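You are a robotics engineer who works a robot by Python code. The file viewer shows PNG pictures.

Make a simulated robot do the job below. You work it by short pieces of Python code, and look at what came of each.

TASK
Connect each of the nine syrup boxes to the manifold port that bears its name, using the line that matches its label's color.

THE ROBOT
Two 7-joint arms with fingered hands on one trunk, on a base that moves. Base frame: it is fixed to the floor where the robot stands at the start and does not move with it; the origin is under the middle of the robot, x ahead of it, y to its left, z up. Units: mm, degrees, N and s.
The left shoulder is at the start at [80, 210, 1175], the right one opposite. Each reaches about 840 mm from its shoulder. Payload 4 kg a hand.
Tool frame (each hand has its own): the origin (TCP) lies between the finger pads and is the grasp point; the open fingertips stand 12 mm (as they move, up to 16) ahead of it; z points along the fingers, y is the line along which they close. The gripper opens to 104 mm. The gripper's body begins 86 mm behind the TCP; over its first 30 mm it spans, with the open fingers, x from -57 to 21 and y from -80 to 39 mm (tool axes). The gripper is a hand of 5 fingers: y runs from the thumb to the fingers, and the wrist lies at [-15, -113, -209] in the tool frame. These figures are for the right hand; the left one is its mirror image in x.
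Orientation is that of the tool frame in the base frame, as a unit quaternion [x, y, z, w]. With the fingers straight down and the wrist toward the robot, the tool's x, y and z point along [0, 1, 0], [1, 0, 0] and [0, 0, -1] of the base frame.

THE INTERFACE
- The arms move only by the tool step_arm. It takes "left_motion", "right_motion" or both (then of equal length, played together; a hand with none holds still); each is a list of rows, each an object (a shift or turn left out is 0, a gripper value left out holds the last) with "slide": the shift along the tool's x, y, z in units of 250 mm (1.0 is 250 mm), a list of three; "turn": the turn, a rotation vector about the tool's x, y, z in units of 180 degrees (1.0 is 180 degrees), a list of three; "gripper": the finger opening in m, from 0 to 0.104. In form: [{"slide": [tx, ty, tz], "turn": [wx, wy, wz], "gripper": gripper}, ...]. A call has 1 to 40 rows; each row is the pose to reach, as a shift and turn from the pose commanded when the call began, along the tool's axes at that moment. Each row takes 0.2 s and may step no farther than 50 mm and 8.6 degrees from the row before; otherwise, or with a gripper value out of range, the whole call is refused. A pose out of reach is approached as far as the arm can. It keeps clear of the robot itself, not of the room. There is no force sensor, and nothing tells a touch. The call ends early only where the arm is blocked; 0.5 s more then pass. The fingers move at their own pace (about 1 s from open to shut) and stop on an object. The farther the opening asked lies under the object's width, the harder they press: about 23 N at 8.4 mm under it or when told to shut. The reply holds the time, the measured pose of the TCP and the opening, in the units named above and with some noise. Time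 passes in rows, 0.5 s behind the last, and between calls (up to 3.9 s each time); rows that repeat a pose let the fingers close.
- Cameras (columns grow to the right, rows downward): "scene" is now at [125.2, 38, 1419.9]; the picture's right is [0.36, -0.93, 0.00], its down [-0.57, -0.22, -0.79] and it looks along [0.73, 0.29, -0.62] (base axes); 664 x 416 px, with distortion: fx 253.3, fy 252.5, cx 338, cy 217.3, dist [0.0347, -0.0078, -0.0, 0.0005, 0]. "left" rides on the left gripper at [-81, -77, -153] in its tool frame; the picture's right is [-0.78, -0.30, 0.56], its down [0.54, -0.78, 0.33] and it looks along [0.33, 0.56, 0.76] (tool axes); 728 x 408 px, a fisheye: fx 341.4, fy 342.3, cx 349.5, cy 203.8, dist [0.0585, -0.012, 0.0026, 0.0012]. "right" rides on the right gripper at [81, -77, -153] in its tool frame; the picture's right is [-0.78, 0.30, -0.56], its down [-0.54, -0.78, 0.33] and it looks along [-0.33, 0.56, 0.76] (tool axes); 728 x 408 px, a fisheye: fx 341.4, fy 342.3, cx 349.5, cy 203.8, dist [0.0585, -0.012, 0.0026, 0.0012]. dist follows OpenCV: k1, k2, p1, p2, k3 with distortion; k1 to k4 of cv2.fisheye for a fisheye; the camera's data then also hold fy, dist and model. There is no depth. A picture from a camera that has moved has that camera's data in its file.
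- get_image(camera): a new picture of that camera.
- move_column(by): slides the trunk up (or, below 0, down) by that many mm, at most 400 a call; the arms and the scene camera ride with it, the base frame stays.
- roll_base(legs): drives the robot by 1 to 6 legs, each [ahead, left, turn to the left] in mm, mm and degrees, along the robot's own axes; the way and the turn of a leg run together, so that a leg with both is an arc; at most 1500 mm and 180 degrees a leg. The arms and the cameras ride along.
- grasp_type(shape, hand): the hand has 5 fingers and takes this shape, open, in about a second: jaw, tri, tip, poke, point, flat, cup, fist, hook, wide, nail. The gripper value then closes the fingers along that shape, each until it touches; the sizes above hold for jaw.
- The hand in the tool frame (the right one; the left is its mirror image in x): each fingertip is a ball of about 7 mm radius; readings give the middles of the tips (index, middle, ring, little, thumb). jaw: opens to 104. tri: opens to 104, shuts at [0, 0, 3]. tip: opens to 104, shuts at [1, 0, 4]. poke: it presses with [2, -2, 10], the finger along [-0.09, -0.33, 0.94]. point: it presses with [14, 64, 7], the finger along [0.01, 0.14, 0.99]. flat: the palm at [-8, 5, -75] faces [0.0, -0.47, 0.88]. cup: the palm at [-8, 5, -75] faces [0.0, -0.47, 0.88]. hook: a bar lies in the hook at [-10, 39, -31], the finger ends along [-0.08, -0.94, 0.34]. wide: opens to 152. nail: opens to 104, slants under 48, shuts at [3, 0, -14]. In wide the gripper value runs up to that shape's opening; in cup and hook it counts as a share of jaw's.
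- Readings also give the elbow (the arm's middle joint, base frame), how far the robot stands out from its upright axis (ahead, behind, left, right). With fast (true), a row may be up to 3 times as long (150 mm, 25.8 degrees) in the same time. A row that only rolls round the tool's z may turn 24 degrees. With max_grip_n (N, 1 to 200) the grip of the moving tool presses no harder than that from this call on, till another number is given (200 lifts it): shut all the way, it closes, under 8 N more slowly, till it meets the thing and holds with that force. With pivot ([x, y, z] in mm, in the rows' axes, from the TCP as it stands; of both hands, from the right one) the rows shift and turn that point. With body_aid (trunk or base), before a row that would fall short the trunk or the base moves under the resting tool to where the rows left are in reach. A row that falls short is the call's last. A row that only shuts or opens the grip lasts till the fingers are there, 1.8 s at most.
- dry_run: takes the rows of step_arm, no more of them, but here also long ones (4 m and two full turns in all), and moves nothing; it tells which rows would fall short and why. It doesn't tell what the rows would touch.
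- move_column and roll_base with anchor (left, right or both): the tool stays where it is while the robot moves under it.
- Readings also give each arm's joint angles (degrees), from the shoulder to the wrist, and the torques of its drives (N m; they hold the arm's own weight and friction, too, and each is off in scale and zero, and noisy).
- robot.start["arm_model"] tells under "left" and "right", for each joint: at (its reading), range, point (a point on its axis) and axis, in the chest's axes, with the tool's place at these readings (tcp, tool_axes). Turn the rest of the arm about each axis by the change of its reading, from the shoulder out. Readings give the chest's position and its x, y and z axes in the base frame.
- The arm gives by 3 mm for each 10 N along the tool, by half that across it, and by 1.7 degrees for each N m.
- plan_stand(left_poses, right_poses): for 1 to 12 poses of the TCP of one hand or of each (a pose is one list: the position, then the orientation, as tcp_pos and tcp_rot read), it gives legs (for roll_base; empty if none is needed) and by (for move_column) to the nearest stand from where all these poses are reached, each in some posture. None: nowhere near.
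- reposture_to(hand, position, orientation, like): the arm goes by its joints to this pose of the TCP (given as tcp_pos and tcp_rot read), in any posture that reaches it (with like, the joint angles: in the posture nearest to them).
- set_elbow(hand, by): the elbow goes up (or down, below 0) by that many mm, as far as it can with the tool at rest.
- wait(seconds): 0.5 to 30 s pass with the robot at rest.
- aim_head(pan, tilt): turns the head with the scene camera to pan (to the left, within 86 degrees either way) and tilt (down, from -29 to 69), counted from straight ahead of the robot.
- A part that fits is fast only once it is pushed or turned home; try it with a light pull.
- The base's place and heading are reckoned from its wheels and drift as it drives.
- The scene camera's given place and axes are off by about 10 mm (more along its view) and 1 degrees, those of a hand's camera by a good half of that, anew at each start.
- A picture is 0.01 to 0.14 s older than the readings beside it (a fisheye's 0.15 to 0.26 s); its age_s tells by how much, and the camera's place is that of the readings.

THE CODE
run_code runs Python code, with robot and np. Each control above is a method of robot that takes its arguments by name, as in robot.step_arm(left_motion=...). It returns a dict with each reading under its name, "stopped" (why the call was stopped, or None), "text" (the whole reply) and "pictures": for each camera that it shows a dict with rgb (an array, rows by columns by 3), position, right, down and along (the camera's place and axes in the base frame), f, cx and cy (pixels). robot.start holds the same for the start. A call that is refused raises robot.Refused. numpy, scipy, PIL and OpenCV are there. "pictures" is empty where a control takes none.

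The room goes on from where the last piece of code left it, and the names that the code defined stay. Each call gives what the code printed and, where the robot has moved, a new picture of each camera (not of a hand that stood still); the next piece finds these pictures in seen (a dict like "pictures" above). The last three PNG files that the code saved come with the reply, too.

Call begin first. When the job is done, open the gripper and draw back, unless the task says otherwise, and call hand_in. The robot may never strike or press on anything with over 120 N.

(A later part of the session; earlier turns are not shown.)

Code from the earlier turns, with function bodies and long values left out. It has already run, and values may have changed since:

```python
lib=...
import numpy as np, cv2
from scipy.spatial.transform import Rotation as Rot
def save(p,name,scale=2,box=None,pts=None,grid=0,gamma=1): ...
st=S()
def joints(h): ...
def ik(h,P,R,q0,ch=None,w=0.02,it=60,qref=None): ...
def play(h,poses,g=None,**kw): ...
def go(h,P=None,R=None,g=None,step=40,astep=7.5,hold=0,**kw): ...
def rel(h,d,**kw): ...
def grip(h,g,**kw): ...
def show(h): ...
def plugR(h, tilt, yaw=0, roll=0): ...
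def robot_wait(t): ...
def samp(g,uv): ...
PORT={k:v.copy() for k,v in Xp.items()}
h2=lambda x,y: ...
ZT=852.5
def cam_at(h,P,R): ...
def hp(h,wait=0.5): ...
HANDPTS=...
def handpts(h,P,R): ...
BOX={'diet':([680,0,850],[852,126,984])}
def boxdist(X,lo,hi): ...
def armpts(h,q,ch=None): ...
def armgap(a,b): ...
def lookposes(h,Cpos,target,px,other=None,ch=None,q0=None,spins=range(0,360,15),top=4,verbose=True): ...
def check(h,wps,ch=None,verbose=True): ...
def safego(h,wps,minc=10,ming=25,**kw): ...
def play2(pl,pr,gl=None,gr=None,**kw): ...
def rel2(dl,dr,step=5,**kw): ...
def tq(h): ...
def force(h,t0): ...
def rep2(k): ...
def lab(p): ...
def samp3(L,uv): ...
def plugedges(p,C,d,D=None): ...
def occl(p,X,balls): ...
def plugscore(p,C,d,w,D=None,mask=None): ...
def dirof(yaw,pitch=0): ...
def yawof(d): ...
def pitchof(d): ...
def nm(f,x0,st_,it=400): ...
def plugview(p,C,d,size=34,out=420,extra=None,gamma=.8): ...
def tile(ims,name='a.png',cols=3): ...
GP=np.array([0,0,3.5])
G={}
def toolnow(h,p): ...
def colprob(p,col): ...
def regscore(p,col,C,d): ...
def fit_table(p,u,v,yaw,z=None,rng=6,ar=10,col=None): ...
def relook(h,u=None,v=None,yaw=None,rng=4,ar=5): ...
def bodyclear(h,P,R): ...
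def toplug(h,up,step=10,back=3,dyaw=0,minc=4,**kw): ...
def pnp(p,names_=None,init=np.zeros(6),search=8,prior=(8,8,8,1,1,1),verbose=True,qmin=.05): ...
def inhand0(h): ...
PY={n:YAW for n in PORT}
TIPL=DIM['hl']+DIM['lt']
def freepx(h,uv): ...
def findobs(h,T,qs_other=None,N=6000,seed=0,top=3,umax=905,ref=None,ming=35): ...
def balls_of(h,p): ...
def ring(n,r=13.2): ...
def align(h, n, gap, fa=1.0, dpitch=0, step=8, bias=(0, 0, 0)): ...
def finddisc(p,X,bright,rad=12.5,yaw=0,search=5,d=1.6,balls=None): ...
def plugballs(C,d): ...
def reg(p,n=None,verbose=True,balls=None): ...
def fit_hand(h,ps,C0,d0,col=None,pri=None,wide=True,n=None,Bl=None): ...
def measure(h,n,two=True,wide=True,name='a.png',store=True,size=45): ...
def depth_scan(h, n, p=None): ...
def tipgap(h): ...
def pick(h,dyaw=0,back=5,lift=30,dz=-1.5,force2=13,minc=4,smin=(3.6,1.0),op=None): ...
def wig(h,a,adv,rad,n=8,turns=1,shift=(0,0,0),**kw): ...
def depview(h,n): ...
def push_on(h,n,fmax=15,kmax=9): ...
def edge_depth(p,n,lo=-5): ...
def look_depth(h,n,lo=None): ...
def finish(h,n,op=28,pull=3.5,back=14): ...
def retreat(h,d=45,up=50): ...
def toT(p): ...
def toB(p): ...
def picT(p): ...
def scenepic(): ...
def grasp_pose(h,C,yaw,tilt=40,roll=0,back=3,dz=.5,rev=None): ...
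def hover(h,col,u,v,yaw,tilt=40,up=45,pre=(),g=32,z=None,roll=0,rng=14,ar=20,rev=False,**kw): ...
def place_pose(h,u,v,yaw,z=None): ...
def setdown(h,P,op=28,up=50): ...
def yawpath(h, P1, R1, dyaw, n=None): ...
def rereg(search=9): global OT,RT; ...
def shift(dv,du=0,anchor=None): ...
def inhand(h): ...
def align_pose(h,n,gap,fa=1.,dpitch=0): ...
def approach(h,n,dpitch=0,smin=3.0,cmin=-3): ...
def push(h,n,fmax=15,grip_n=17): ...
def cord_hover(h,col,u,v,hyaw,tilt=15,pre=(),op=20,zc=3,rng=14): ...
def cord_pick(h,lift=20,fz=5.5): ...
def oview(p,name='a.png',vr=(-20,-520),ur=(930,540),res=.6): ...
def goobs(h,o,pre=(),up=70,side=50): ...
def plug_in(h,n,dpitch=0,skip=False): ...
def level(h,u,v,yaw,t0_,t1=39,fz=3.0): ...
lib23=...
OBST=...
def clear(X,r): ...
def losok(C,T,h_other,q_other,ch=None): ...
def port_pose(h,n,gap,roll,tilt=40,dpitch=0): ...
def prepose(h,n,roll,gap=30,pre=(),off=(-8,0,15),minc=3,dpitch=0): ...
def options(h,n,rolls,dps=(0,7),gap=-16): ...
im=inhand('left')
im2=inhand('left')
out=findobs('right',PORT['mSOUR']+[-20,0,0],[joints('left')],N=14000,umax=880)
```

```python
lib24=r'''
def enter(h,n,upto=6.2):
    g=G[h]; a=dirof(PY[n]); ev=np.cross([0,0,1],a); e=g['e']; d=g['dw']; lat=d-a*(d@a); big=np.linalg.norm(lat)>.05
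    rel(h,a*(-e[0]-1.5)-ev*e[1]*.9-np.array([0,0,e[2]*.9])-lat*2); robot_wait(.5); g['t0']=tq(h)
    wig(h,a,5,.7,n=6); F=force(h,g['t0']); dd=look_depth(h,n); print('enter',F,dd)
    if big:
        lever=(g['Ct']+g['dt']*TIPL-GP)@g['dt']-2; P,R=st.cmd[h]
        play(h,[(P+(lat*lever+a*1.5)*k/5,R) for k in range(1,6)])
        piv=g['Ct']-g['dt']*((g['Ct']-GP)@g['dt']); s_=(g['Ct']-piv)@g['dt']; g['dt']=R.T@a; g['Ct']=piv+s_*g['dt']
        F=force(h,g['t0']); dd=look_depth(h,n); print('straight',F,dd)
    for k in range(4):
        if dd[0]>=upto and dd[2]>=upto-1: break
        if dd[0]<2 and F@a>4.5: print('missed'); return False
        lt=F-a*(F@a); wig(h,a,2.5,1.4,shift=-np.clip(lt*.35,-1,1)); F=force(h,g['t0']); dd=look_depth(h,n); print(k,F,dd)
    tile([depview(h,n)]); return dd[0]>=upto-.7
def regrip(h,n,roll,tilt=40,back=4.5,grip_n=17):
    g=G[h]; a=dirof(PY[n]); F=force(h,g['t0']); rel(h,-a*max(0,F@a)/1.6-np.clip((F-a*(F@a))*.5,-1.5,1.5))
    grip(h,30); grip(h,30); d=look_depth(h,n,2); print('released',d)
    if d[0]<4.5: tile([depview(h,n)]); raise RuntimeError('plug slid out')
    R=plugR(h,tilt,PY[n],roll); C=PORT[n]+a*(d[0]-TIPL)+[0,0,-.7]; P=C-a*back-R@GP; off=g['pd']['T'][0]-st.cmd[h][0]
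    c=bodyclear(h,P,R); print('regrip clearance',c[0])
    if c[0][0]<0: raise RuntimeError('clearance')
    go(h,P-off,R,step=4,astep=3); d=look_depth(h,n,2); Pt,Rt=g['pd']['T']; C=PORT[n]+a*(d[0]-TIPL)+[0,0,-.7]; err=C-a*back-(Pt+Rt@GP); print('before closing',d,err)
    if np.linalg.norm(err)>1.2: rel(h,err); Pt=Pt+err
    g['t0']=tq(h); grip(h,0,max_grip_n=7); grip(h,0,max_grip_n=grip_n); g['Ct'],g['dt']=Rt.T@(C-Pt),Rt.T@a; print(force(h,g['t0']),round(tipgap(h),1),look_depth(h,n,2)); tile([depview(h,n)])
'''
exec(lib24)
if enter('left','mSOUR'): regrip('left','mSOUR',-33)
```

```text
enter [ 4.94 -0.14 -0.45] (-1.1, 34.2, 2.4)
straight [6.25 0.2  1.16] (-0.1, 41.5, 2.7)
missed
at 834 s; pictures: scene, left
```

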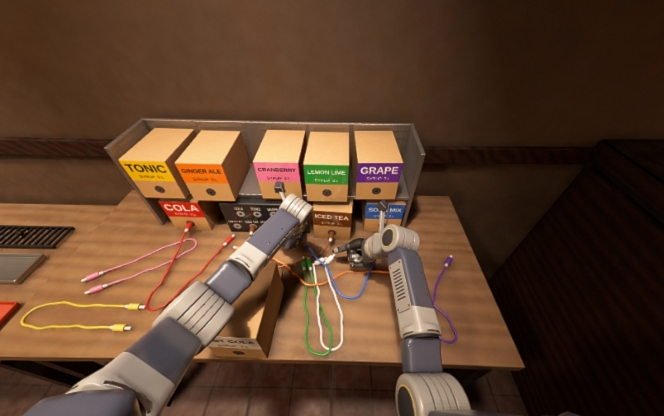

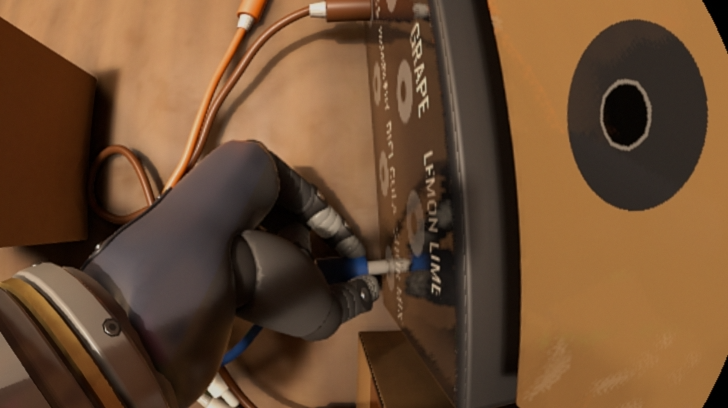

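```python
measure('left','mSOUR',name=None,size=30); ims=list(G['left']['ims'])
rel('left',-dirof(PY['mSOUR'])*7,step=3)
measure('left','mSOUR',name=None,size=30); tile(ims+G['left']['ims'],cols=2); print(tipgap('left'))
```

```text
reg left 6 seen [-1.5 -1.3  0.1 -0.3  0.4 -0.1]; reg right 8 seen [ 0.2  0.1 -0.7 -0.   0.   0. ];
tip-port [  8.11  -0.67 -15.86] yaw/pitch -14.0 -16.6 score [2.77, 2.81] Ct [3.9  6.18 7.57] dt [-0.48 -0.22  0.85] w 0.0
 reg left 6 seen [-1.3 -1.6  0.4 -0.4  0.2 -0.1]; reg right 9 seen [ 0.4  0.  -0.6 -0.  -0.  -0. ];
tip-port [-5.09 -5.61 -8.28] yaw/pitch -24.6 -17.3 score [2.4, 2.8] Ct [ 4.21  1.56 -0.18] dt [-0.35 -0.34  0.87] w 0.0
9.590620417887468
at 842 s; pictures: scene, left, a.png
```

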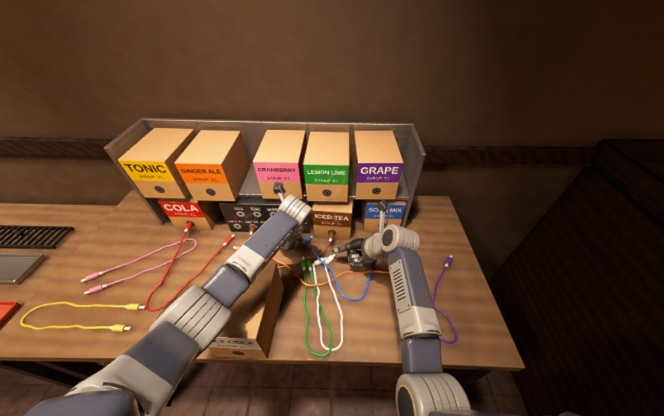

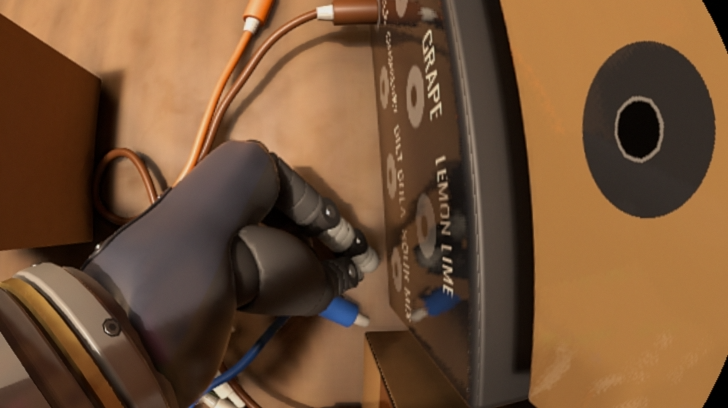

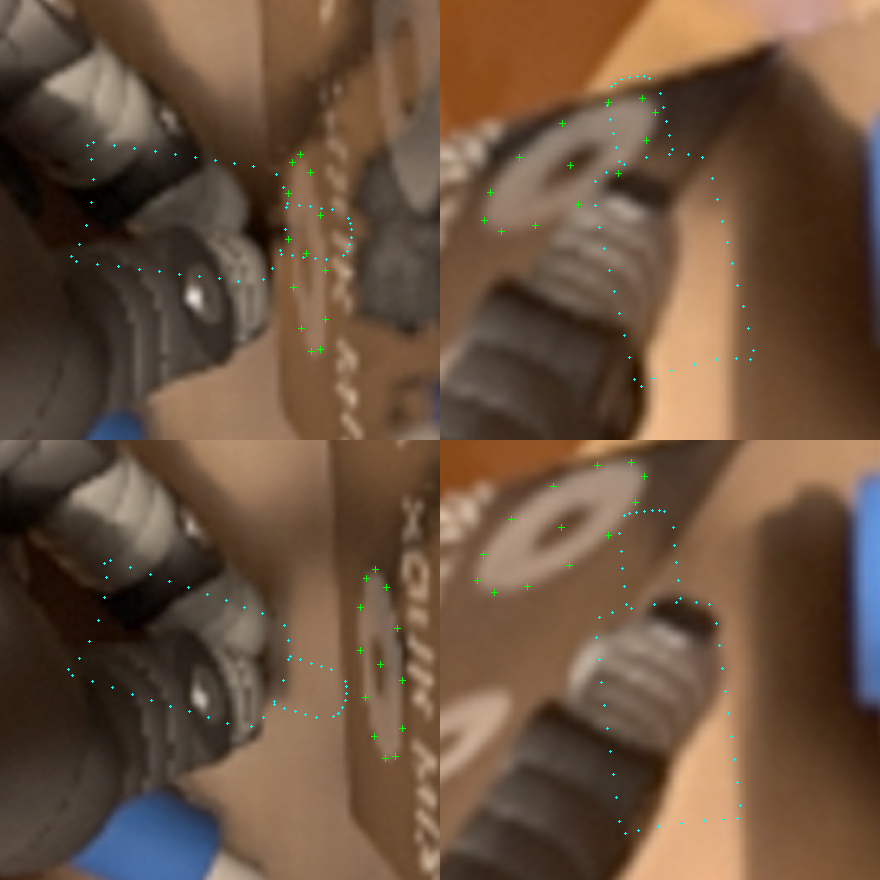

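```python
import linecache
import re
def src(n):
    f=globals()[n]; fn=f.__code__.co_filename
    if fn in linecache.cache:
        L=linecache.cache[fn][2]; i=f.__code__.co_firstlineno-1; j=i+1
        while j<len(L) and (L[j].startswith(' ') or not L[j].strip()): j+=1
        return ''.join(L[i:j])
    return n+' in '+fn+'\n'
print({n:globals()[n].__code__.co_filename for n in ['upd','go','approach','pick','hover','push','prepose','findobs','check','clear']})
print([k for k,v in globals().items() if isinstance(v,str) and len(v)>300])
import os; print(os.getcwd(),[x for x in os.listdir('.') if not x.endswith('.png')])
```

```text
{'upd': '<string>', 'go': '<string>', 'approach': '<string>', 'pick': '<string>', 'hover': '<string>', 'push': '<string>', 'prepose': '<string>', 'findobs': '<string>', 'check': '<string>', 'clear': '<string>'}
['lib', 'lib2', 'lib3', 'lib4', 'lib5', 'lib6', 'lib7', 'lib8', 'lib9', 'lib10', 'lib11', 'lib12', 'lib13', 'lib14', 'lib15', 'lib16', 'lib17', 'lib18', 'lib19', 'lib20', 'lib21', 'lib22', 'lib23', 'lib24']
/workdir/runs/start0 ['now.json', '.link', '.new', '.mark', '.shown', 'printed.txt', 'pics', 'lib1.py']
at 842 s; pictures: none, as the robot has not moved
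```

```python
LIBS=[lib]+[globals()['lib%d'%i] for i in range(2,25)]
def src(n):
    out=None
    for s in LIBS:
        for m in re.finditer(r'^def '+n+r'\(.*\n(?:(?:[ \t].*)?\n)*',s+'\n',re.M): out=m.group(0).rstrip()+'\n'
    return out
for n in ['upd','play','go','via','grip','plugR','hp','handpts','clear','check','safego','grasp_pose','hover','relook','toplug','pick','tipgap']: print(src(n),end='')
```

```text
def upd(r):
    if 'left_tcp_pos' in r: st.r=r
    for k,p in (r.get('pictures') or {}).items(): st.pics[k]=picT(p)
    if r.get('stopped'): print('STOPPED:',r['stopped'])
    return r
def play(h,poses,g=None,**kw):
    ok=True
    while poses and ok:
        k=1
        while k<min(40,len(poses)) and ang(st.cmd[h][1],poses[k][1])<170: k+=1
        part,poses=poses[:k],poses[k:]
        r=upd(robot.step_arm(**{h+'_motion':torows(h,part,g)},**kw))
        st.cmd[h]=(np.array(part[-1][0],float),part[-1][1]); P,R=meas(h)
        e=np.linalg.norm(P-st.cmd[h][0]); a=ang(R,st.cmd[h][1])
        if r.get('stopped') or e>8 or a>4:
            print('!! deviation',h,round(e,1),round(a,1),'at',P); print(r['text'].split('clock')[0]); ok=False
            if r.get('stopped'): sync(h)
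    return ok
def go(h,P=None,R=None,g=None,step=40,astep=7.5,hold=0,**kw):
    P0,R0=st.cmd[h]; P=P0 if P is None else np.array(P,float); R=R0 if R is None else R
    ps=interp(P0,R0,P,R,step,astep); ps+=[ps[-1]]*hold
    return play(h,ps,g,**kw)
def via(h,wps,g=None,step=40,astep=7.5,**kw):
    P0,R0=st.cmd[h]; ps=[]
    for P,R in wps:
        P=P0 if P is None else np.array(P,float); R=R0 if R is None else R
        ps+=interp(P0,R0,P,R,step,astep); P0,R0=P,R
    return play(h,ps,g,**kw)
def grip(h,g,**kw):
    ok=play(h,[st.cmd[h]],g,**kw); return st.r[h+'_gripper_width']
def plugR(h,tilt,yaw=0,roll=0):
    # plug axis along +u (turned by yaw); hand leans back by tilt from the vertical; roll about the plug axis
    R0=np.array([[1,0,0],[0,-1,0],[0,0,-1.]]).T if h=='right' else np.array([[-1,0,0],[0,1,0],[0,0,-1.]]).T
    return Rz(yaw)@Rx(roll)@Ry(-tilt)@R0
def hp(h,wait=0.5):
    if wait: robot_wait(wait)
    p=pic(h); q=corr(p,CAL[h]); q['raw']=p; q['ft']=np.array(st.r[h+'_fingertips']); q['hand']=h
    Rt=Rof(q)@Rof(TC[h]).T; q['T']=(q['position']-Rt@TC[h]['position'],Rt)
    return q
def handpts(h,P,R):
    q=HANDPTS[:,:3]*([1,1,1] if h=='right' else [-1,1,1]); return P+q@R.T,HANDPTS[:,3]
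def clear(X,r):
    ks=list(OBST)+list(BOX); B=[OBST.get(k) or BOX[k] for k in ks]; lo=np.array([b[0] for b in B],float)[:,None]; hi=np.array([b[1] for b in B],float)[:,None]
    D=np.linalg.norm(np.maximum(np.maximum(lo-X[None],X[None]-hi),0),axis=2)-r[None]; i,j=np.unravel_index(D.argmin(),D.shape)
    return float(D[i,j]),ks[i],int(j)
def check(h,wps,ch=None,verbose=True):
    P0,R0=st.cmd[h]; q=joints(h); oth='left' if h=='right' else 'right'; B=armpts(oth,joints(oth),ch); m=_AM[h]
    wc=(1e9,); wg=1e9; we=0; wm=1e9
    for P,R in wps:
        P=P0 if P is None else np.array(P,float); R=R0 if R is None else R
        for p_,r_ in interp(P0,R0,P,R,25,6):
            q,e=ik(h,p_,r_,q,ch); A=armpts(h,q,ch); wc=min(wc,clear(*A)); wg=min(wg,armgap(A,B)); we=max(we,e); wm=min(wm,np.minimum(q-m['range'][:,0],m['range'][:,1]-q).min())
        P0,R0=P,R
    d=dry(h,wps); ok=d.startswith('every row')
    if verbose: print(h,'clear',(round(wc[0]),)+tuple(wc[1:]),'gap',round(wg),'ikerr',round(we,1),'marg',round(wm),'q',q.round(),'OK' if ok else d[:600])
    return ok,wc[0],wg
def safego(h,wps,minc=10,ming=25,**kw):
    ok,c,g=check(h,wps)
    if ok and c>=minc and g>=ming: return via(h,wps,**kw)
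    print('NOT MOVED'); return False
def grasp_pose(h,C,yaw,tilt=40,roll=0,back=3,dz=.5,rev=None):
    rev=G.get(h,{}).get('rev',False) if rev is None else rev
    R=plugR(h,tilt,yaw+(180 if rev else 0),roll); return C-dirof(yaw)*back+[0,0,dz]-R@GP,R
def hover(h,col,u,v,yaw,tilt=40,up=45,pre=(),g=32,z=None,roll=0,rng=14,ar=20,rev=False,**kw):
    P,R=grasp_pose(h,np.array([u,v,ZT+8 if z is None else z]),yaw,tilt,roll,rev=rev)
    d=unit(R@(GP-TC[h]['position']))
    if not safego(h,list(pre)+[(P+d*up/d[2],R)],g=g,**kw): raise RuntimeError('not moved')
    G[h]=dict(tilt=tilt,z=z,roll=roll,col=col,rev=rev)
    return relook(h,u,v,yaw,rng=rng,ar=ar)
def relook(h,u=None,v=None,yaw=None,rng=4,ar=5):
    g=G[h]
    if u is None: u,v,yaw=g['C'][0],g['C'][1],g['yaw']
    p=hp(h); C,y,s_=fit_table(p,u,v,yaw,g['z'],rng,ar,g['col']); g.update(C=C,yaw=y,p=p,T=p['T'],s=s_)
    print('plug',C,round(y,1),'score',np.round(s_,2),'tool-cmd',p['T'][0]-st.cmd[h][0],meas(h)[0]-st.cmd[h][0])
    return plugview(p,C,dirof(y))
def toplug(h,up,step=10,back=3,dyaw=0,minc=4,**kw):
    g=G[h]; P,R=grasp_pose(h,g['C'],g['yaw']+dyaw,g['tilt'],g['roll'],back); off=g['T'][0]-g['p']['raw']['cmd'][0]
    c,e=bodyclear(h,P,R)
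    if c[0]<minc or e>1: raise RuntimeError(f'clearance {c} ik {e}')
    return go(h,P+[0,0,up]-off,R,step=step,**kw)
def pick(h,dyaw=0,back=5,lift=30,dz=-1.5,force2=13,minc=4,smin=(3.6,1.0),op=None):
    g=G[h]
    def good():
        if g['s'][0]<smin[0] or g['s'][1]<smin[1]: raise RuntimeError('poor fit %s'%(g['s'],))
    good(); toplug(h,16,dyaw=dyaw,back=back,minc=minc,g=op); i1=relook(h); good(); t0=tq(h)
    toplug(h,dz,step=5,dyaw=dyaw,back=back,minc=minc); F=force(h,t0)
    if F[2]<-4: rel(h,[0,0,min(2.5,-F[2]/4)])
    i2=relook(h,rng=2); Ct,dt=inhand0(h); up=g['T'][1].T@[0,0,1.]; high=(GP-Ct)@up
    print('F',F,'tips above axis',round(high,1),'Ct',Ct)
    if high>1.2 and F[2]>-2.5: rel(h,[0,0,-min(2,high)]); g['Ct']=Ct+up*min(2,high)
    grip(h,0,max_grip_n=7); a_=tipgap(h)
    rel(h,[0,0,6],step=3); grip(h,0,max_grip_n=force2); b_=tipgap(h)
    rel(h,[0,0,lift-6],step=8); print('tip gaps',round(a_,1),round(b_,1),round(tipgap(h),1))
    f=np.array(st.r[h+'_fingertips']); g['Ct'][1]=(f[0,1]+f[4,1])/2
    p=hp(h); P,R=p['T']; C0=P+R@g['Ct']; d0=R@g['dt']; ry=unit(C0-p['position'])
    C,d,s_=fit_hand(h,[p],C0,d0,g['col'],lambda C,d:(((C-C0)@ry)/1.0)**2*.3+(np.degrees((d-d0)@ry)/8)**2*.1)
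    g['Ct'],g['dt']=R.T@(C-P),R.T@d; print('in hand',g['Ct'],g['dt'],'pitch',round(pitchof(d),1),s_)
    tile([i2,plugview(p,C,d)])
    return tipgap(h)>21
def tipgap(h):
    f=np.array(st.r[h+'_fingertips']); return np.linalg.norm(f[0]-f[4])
at 842 s; pictures: none, as the robot has not moved
```

```python
for n in ['port_pose','options','prepose','findobs','approach','align_pose','measure','reg']: print(src(n),end='')
```

```text
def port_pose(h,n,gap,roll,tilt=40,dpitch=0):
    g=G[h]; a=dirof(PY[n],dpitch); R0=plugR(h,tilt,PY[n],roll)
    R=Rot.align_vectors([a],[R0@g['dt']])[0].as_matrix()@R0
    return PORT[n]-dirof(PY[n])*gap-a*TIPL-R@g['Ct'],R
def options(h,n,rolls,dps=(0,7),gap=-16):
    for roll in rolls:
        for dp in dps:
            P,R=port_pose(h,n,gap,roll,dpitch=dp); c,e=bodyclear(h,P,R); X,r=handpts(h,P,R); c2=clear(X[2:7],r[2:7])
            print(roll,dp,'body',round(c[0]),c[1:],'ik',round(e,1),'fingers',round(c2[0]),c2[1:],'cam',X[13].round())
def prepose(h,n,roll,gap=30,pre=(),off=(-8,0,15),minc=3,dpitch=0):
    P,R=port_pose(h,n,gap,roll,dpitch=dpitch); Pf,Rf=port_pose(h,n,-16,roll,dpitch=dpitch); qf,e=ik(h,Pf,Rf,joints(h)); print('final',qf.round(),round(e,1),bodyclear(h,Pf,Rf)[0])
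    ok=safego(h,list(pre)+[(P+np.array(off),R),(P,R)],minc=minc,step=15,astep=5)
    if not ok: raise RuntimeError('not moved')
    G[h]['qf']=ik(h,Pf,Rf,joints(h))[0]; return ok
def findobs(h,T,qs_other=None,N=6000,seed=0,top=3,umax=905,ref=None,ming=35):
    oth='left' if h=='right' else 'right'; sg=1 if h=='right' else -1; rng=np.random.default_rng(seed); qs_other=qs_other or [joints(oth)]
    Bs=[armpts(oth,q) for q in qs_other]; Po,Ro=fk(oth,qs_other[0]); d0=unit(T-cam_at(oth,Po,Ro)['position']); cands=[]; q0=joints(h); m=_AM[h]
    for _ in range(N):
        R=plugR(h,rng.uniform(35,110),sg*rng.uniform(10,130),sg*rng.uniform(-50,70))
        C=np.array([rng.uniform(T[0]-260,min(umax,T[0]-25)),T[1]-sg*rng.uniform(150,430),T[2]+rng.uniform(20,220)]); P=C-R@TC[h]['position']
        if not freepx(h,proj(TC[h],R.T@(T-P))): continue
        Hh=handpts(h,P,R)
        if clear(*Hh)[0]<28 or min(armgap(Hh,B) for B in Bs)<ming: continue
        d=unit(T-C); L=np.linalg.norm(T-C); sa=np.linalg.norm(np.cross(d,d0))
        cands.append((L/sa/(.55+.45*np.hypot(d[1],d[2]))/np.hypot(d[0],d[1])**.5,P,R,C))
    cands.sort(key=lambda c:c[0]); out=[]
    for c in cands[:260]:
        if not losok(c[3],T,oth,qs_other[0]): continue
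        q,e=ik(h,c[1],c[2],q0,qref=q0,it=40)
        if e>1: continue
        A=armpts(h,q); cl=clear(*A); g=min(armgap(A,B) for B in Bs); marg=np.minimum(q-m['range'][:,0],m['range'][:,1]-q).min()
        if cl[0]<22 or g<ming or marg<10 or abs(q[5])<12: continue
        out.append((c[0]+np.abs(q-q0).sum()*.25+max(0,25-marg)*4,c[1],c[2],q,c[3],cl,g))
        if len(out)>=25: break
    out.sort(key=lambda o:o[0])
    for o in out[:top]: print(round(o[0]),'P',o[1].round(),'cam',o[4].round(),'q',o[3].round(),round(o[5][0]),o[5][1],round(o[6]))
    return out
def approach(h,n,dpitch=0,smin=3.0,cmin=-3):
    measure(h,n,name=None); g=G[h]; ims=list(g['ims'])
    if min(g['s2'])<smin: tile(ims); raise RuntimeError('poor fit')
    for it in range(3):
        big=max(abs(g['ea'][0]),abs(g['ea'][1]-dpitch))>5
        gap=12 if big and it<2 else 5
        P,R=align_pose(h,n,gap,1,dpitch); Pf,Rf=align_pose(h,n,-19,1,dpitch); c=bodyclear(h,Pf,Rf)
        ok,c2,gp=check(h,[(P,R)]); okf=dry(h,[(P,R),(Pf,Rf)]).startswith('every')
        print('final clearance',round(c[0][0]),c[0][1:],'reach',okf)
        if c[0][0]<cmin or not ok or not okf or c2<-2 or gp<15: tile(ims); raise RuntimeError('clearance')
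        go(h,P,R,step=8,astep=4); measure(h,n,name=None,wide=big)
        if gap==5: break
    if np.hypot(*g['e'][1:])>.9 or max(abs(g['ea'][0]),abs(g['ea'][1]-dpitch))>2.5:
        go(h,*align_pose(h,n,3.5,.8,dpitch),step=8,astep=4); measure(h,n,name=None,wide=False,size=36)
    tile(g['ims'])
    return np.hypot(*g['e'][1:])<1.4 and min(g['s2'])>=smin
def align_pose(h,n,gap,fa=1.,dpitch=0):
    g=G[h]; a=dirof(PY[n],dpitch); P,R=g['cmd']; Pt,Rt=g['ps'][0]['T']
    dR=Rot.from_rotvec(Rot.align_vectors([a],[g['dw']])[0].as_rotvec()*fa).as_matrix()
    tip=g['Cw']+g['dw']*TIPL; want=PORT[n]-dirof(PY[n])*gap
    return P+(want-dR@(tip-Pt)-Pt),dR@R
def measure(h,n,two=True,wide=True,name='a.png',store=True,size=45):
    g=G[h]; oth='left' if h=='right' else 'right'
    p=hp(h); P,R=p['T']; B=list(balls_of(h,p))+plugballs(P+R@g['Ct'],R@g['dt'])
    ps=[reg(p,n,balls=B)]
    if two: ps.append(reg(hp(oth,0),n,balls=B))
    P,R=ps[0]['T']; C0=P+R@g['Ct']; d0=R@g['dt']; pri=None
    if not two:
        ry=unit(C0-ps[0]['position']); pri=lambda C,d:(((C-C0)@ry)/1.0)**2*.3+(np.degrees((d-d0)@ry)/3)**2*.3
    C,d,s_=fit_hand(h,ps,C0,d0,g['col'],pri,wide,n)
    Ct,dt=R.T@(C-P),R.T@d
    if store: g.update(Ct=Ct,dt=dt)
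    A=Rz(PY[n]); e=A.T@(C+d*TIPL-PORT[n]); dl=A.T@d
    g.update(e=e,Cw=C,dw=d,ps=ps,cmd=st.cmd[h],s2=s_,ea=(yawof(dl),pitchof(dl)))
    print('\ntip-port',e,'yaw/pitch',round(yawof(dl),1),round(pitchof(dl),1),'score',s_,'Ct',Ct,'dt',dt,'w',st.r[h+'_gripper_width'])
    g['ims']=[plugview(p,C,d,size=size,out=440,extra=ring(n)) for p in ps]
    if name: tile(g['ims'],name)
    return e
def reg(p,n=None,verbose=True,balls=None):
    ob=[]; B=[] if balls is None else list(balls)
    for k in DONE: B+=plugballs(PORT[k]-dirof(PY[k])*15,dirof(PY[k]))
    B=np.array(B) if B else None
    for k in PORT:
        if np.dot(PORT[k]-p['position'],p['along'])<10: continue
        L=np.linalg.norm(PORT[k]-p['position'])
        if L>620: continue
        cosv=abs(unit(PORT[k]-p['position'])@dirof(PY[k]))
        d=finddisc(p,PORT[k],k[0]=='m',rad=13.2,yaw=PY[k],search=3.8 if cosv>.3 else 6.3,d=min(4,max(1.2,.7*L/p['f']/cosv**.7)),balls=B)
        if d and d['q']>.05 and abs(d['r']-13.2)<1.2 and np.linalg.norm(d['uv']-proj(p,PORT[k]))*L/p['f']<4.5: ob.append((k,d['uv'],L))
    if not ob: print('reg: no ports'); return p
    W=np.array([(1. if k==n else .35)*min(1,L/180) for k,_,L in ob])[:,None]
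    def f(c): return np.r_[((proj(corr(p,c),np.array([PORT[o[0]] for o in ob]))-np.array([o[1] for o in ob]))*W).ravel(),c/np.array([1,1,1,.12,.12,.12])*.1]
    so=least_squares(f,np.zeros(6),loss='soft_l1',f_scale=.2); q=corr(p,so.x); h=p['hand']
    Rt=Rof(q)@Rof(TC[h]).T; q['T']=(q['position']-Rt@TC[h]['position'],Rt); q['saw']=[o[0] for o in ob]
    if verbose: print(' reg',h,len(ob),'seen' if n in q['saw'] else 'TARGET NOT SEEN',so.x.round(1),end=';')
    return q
at 842 s; pictures: none, as the robot has not moved
```

```python
for n in ['push','push_on','finish','look_depth','enter','regrip','place_pose','setdown','yawpath','shift','scenepic','bodyclear','wig']: print(src(n),end='')
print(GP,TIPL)
```

```text
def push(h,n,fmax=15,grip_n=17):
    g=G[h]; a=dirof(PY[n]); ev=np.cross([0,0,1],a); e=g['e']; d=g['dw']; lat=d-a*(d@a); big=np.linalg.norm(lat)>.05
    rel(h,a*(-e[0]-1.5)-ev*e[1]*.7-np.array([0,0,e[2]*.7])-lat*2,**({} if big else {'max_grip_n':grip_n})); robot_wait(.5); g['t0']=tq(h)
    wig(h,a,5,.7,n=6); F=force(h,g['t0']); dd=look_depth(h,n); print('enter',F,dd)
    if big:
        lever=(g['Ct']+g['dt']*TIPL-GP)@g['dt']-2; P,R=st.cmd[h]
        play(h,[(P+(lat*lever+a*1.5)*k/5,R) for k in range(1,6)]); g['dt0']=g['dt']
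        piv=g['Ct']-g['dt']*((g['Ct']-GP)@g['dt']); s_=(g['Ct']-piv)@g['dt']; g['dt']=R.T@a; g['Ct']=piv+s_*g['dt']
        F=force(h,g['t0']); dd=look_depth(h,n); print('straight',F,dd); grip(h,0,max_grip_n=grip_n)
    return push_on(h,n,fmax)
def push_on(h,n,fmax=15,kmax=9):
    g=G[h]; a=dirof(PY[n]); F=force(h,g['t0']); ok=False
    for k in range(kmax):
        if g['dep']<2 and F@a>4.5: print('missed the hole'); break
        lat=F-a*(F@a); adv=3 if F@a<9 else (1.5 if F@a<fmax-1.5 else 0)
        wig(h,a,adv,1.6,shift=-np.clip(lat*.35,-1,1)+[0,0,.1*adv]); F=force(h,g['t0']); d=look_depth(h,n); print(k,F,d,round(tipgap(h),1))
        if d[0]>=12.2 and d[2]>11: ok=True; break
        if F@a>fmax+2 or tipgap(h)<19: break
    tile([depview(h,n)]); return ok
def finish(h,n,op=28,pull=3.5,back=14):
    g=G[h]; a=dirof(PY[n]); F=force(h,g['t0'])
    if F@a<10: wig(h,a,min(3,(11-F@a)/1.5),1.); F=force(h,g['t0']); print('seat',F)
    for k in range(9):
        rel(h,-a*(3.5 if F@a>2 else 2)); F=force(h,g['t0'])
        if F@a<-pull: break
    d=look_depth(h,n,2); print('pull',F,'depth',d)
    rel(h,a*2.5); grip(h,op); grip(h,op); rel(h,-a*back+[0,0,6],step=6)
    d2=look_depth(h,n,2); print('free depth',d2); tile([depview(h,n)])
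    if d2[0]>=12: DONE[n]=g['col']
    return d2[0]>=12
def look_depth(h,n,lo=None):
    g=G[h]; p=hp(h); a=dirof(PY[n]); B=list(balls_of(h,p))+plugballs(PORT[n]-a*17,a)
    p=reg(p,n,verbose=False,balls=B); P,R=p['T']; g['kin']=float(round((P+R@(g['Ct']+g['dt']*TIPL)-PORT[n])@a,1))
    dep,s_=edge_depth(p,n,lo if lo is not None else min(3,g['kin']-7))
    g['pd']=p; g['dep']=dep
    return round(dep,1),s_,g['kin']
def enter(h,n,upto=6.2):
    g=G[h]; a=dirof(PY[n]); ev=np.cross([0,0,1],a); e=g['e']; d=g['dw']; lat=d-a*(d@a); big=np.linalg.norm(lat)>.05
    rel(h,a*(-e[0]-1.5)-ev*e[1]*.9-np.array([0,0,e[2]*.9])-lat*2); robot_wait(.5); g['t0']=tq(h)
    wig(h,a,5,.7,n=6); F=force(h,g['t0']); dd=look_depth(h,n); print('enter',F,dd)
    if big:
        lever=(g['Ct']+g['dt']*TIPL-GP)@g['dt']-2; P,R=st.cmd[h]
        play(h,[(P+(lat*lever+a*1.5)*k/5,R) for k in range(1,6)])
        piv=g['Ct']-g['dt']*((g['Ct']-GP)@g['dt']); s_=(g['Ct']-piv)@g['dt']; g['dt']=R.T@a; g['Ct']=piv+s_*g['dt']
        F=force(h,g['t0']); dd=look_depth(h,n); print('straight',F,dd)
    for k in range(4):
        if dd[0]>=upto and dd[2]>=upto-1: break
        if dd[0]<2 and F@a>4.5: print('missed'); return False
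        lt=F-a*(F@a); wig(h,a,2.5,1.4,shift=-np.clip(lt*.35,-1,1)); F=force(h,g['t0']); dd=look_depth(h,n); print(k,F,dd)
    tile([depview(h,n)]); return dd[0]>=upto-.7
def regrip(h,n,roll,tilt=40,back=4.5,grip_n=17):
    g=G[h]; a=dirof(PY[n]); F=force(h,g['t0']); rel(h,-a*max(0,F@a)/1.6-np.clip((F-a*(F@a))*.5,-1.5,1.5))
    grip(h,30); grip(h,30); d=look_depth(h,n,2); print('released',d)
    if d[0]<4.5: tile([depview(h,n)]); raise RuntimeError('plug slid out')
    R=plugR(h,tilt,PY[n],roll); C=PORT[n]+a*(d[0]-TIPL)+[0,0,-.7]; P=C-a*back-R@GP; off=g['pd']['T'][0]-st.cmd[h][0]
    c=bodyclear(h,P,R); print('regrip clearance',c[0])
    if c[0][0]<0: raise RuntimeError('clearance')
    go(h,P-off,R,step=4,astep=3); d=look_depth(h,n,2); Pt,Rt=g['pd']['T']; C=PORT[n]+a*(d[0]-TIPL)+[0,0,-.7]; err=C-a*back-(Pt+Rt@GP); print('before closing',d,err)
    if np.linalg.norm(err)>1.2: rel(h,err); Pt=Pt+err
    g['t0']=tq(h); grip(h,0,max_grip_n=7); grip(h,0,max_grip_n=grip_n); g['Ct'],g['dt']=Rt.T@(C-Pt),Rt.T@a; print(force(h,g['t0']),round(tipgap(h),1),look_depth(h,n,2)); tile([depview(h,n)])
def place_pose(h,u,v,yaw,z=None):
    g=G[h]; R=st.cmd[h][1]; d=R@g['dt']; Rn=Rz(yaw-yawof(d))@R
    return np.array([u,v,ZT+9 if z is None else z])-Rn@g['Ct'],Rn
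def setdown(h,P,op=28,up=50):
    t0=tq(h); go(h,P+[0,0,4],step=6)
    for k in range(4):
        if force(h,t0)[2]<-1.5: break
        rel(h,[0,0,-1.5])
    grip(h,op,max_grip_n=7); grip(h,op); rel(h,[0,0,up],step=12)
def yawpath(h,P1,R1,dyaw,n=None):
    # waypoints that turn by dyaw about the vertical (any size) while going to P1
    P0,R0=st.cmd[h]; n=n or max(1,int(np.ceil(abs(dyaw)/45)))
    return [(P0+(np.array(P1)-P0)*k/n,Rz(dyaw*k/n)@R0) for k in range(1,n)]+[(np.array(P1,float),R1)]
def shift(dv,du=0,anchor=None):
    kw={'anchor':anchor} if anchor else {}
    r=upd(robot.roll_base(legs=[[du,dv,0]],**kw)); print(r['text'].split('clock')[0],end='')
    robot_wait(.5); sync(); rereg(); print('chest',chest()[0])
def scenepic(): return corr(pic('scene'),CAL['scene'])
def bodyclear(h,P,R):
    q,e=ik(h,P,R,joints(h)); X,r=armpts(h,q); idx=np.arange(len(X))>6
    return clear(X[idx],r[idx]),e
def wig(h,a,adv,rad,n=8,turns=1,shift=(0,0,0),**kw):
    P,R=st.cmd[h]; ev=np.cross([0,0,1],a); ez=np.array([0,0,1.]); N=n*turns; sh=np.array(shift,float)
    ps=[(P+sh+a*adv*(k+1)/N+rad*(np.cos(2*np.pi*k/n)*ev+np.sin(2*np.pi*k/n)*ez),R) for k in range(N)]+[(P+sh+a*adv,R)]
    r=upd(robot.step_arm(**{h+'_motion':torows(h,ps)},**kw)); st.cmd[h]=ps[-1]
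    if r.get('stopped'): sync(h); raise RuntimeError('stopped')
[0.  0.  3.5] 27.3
at 842 s; pictures: none, as the robot has not moved
```

```python
show('left'); show('right')
print(retreat('left'))
p=scenepic(); oview(p,'b.png',vr=(350,-550),ur=(1000,540),res=.7)
```

```text
left P [938.82 -23.24 886.7 ] cmdErr [-0.98  0.64  0.67] aErr [ 0.16 -0.02 -0.03] w 0.0 q [  6.   51.7 -47.5  45.4  14.1 -73.2 150.1] elb [ 553.8    93.65 1095.9 ]
right P [ 841.06 -152.42  915.  ] cmdErr [ 0.31  2.18 -0.73] aErr [ 0.02 -0.02  0.09] w 0.0 q [-25.7  29.4  24.8  70.5  16.5 -72.   81.5] elb [ 441.95 -297.71 1022.3 ]
left clear (15, 'manif', 1) gap 94 ikerr 0.0 marg 23 q [ 14.  50. -47.  67.  14. -90. 148.] OK
True
at 847 s; pictures: scene, left, b.png
```

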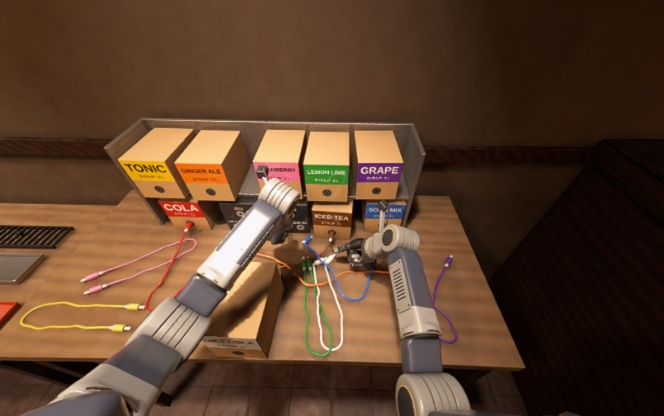

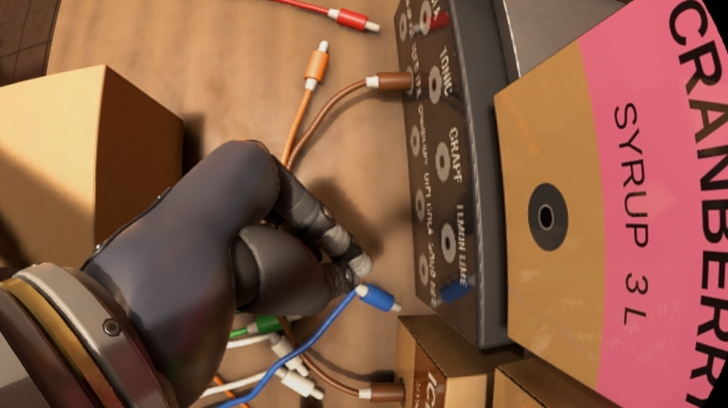

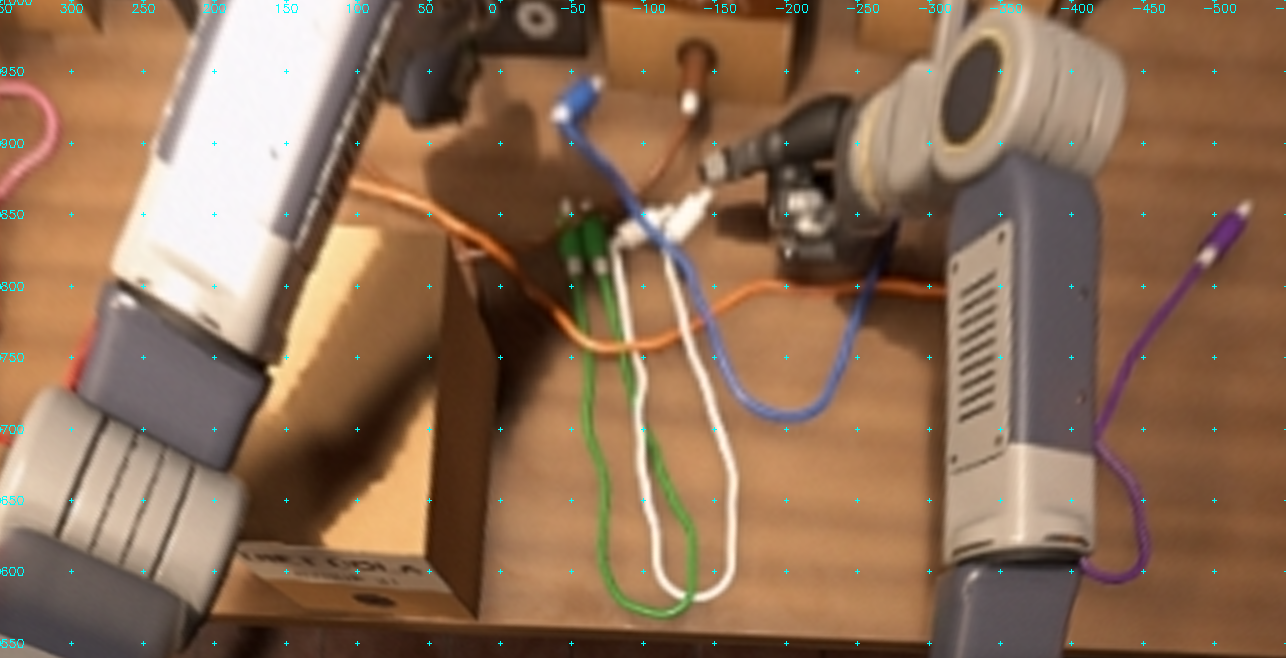

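```python
pl=hp('left'); pr=hp('right',0)
C,y,s_=fit_table(pl,930,-55,-40,None,14,25,'blue'); print(C,y,s_)
C2,d2,s2=fit_hand('left',[pl,pr],C,dirof(y),'blue',None,True); print(C2,yawof(d2),pitchof(d2),s2)
tile([plugview(pl,C,dirof(y),size=70,out=500),plugview(pr,C,dirof(y),size=70,out=500)])
save(pr,'b.png',scale=2)
print(HANDPTS)
```

```text
[926.19 -54.54 860.5 ] -36.06907915144779 (np.float64(4.065330851401237), np.float32(1.0275478))
[925.65 -53.8  861.96] -36.439589206291714 -16.723594946735524 [4.48, 4.67]
[[   0.   28.    4.    8.]
 [   0.  -28.    3.    8.]
 [   0.   40.  -25.   12.]
 [   8.   30.  -70.   16.]
 [ -42.   18.  -72.   16.]
 [ -44.   15.  -36.   13.]
 [ -12.   15.  -26.   13.]
 [   0.  -40.  -35.   13.]
 [   5.  -35.  -75.   22.]
 [ -15.  -10.  -95.   40.]
 [ -15.  -45. -125.   45.]
 [ -15.  -75. -160.   50.]
 [ -15. -113. -209.   60.]
 [  84.  -86. -164.   24.]
 [  40.  -90. -180.   25.]]
at 850 s; pictures: scene, a.png, b.png
```

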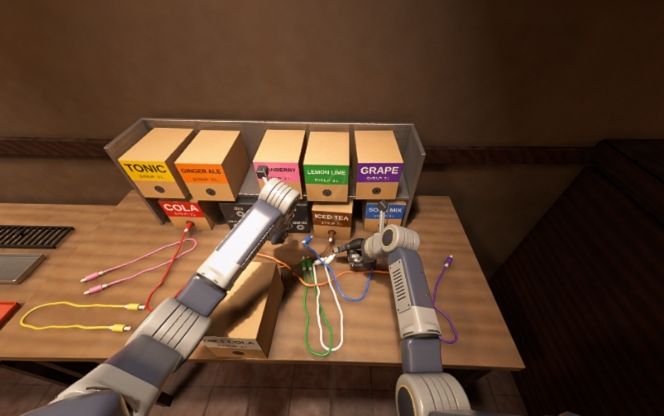

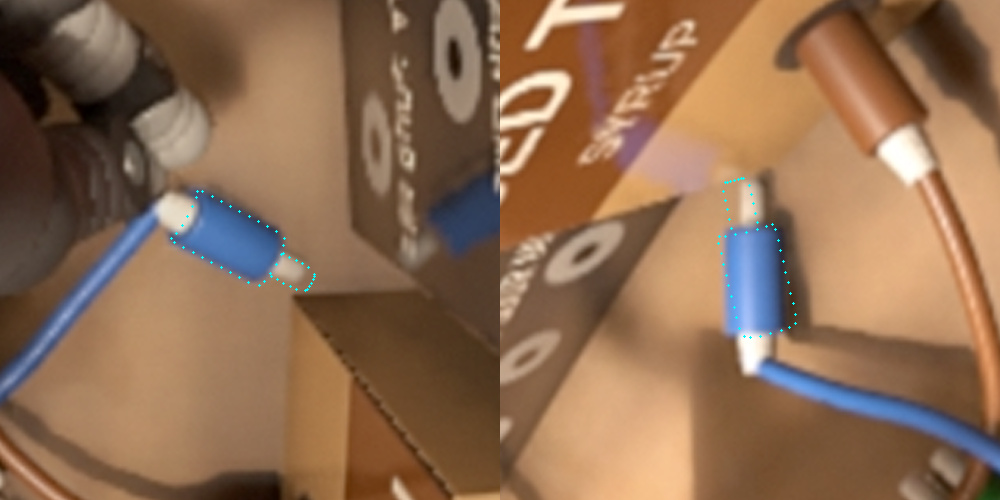

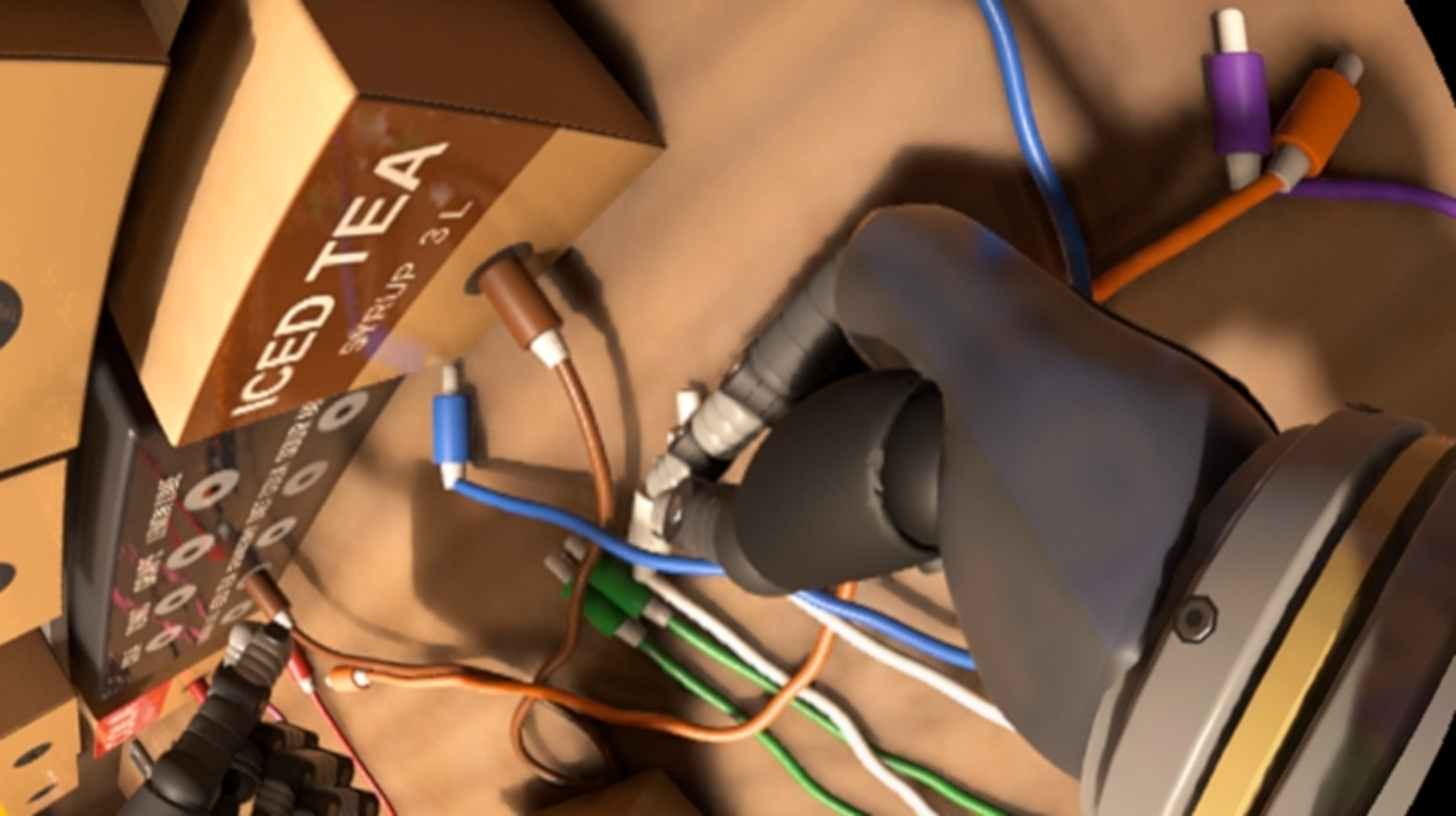

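```python
lib25='''
def relook3(h,two=False,sz=1.0,sp=3.,wide=False):
    g=G[h]; p=hp(h); C0,d0=g['C'].copy(),g['d'].copy(); ps=[p]; pri=lambda C,d:((C[2]-C0[2])/sz)**2*.3+((pitchof(d)-pitchof(d0))/sp)**2*.3
    if two: ps.append(hp('left' if h=='right' else 'right',0))
    C,d,s_=fit_hand(h,ps,C0,d0,g['col'],pri,wide); g.update(C=C,d=d,yaw=yawof(d),p=p,T=p['T'],s=s_)
    print('plug',C,round(yawof(d),1),round(pitchof(d),1),s_); return [plugview(q,C,d) for q in ps]
def gpose3(h,back=4.5,dyaw=0):
    g=G[h]; R=plugR(h,g['tilt'],g['yaw']+dyaw+(180 if g['rev'] else 0),g['roll']); return g['C']-g['d']*back-R@GP,R
def hover3(h,col,C,d,tilt=38,roll=0,up=40,pre=(),g=28,rev=False,dyaw=0,**kw):
    G[h]=dict(tilt=tilt,z=None,roll=roll,col=col,rev=rev,C=np.array(C,float),d=np.array(d,float),yaw=yawof(d))
    P,R=gpose3(h,dyaw=dyaw); print('grasp clearance',bodyclear(h,P,R))
    if not safego(h,list(pre)+[(P+[0,0,up],R)],g=g,**kw): raise RuntimeError('not moved')
    tile(relook3(h,wide=True))
def pick3(h,back=4.5,dyaw=0,lift=30,force2=13,dz=-1.,minc=3,smin=3.3,op=None):
    g=G[h]
    def to(up,step,**kw):
        if min(g['s'])<smin: raise RuntimeError('poor fit')
        P,R=gpose3(h,back,dyaw); c,e=bodyclear(h,P,R)
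        if c[0]<minc or e>1: raise RuntimeError(f'clearance {c} ik {e}')
        go(h,P+[0,0,up]-(g['T'][0]-g['p']['raw']['cmd'][0]),R,step=step,**kw)
    to(16,10,g=op); relook3(h); t0=tq(h); to(dz,5); F=force(h,t0)
    if F[2]<-4: rel(h,[0,0,min(2.5,-F[2]/4)])
    i2=relook3(h); P,R=g['T']; err=g['C']-g['d']*back-(P+R@GP); print('F',F,'err',err)
    g['Ct'],g['dt']=R.T@(g['C']-P),R.T@g['d']
    if abs(err@g['d'])>1.8: e_=dirof(g['yaw'])*(err@g['d']); rel(h,e_); g['Ct']=g['Ct']-R.T@e_
    if err[2]<-1.2 and F[2]>-2.5: e_=np.array([0,0,max(-2,err[2])]); rel(h,e_); g['Ct']=g['Ct']-R.T@e_
    grip(h,0,max_grip_n=7); a_=tipgap(h)
    rel(h,[0,0,6],step=3); grip(h,0,max_grip_n=force2); b_=tipgap(h)
    if lift>6: rel(h,[0,0,lift-6],step=8)
    print('tip gaps',round(a_,1),round(b_,1),round(tipgap(h),1))
    f=np.array(st.r[h+'_fingertips']); g['Ct'][1]=(f[0,1]+f[4,1])/2
    tile(i2+[inhand(h)]); print('behind centre',round((g['Ct']-GP)@g['dt'],1),'pitch',round(pitchof(st.cmd[h][1]@g['dt']),1)); return tipgap(h)>21
'''
exec(lib25); LIBS.append(lib25)
print(src('fit_hand')); print(src('fit_table'))
G['left']=dict(tilt=35,z=None,roll=0,col='blue',rev=False,C=C2,d=d2,yaw=yawof(d2))
for tl in (28,35,40):
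  for ro in (0,-10):
    G['left'].update(tilt=tl,roll=ro); P,R=gpose3('left'); X,r=handpts('left',P,R); q,e=ik('left',P,R,joints('left'))
    print(tl,ro,bodyclear('left',P,R),clear(X[2:7],r[2:7]),q.round(),armgap(armpts('left',q),armpts('right',joints('right'))))
```

```text
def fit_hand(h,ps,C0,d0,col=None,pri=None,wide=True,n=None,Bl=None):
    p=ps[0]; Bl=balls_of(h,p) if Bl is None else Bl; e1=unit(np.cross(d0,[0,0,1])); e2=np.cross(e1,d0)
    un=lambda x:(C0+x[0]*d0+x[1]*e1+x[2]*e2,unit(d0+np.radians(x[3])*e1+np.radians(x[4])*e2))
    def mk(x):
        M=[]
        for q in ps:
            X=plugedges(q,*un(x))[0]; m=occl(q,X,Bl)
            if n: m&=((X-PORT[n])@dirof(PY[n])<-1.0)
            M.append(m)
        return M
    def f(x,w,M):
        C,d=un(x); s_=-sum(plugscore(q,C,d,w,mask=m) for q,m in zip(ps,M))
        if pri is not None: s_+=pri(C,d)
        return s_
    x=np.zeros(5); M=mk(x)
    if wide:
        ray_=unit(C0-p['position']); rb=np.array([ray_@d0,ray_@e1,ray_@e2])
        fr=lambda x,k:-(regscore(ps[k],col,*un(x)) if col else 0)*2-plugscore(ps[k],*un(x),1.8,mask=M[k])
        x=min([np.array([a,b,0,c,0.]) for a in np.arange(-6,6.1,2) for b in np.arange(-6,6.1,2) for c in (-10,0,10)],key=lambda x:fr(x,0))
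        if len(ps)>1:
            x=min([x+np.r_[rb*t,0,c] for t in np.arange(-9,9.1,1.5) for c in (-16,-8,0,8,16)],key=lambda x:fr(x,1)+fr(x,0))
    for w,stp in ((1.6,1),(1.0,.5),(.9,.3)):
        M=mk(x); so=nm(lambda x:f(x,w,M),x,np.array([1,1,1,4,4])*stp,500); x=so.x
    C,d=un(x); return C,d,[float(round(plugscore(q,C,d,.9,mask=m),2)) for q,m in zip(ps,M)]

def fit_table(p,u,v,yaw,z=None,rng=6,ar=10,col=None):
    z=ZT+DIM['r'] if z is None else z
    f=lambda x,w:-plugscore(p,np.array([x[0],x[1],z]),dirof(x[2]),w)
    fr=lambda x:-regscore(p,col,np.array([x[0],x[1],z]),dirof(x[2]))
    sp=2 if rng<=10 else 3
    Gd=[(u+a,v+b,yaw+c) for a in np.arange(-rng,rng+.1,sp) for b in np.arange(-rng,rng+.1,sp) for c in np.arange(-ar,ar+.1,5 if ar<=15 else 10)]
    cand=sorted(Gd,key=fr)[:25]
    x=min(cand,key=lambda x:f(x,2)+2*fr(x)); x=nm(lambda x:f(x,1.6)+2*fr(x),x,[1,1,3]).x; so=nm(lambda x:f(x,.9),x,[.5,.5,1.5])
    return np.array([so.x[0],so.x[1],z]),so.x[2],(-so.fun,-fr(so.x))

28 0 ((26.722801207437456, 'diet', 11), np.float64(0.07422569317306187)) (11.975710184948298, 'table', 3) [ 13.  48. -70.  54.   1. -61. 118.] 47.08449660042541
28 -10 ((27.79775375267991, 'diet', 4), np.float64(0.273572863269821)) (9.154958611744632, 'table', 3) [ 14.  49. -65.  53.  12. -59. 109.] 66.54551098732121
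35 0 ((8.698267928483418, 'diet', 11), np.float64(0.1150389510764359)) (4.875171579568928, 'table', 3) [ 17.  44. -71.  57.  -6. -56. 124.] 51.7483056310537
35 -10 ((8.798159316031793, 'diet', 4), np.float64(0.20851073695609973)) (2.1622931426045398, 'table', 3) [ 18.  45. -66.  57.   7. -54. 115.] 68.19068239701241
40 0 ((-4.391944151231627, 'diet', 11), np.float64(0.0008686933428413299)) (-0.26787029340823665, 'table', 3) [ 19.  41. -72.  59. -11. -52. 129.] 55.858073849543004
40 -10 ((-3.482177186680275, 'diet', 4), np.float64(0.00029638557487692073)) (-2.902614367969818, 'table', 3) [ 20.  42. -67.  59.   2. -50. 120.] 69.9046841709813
at 850 s; pictures: none, as the robot has not moved
```

```python
hover3('left','blue',C2,d2,tilt=28,up=35,g=28,pre=[(st.cmd['left'][0]+[-5,-10,0],None)],step=20,astep=6)
```

```text
grasp clearance ((26.722801207437456, 'diet', 11), np.float64(0.07422569317306187))
left clear (15, 'manif', 2) gap 64 ikerr 0.3 marg 23 q [ 15.  50. -70.  60.   3. -66. 115.] OK
plug [925.13 -53.32 861.97] -36.1 -16.7 [4.37]
at 855 s; pictures: scene, left, a.png
```

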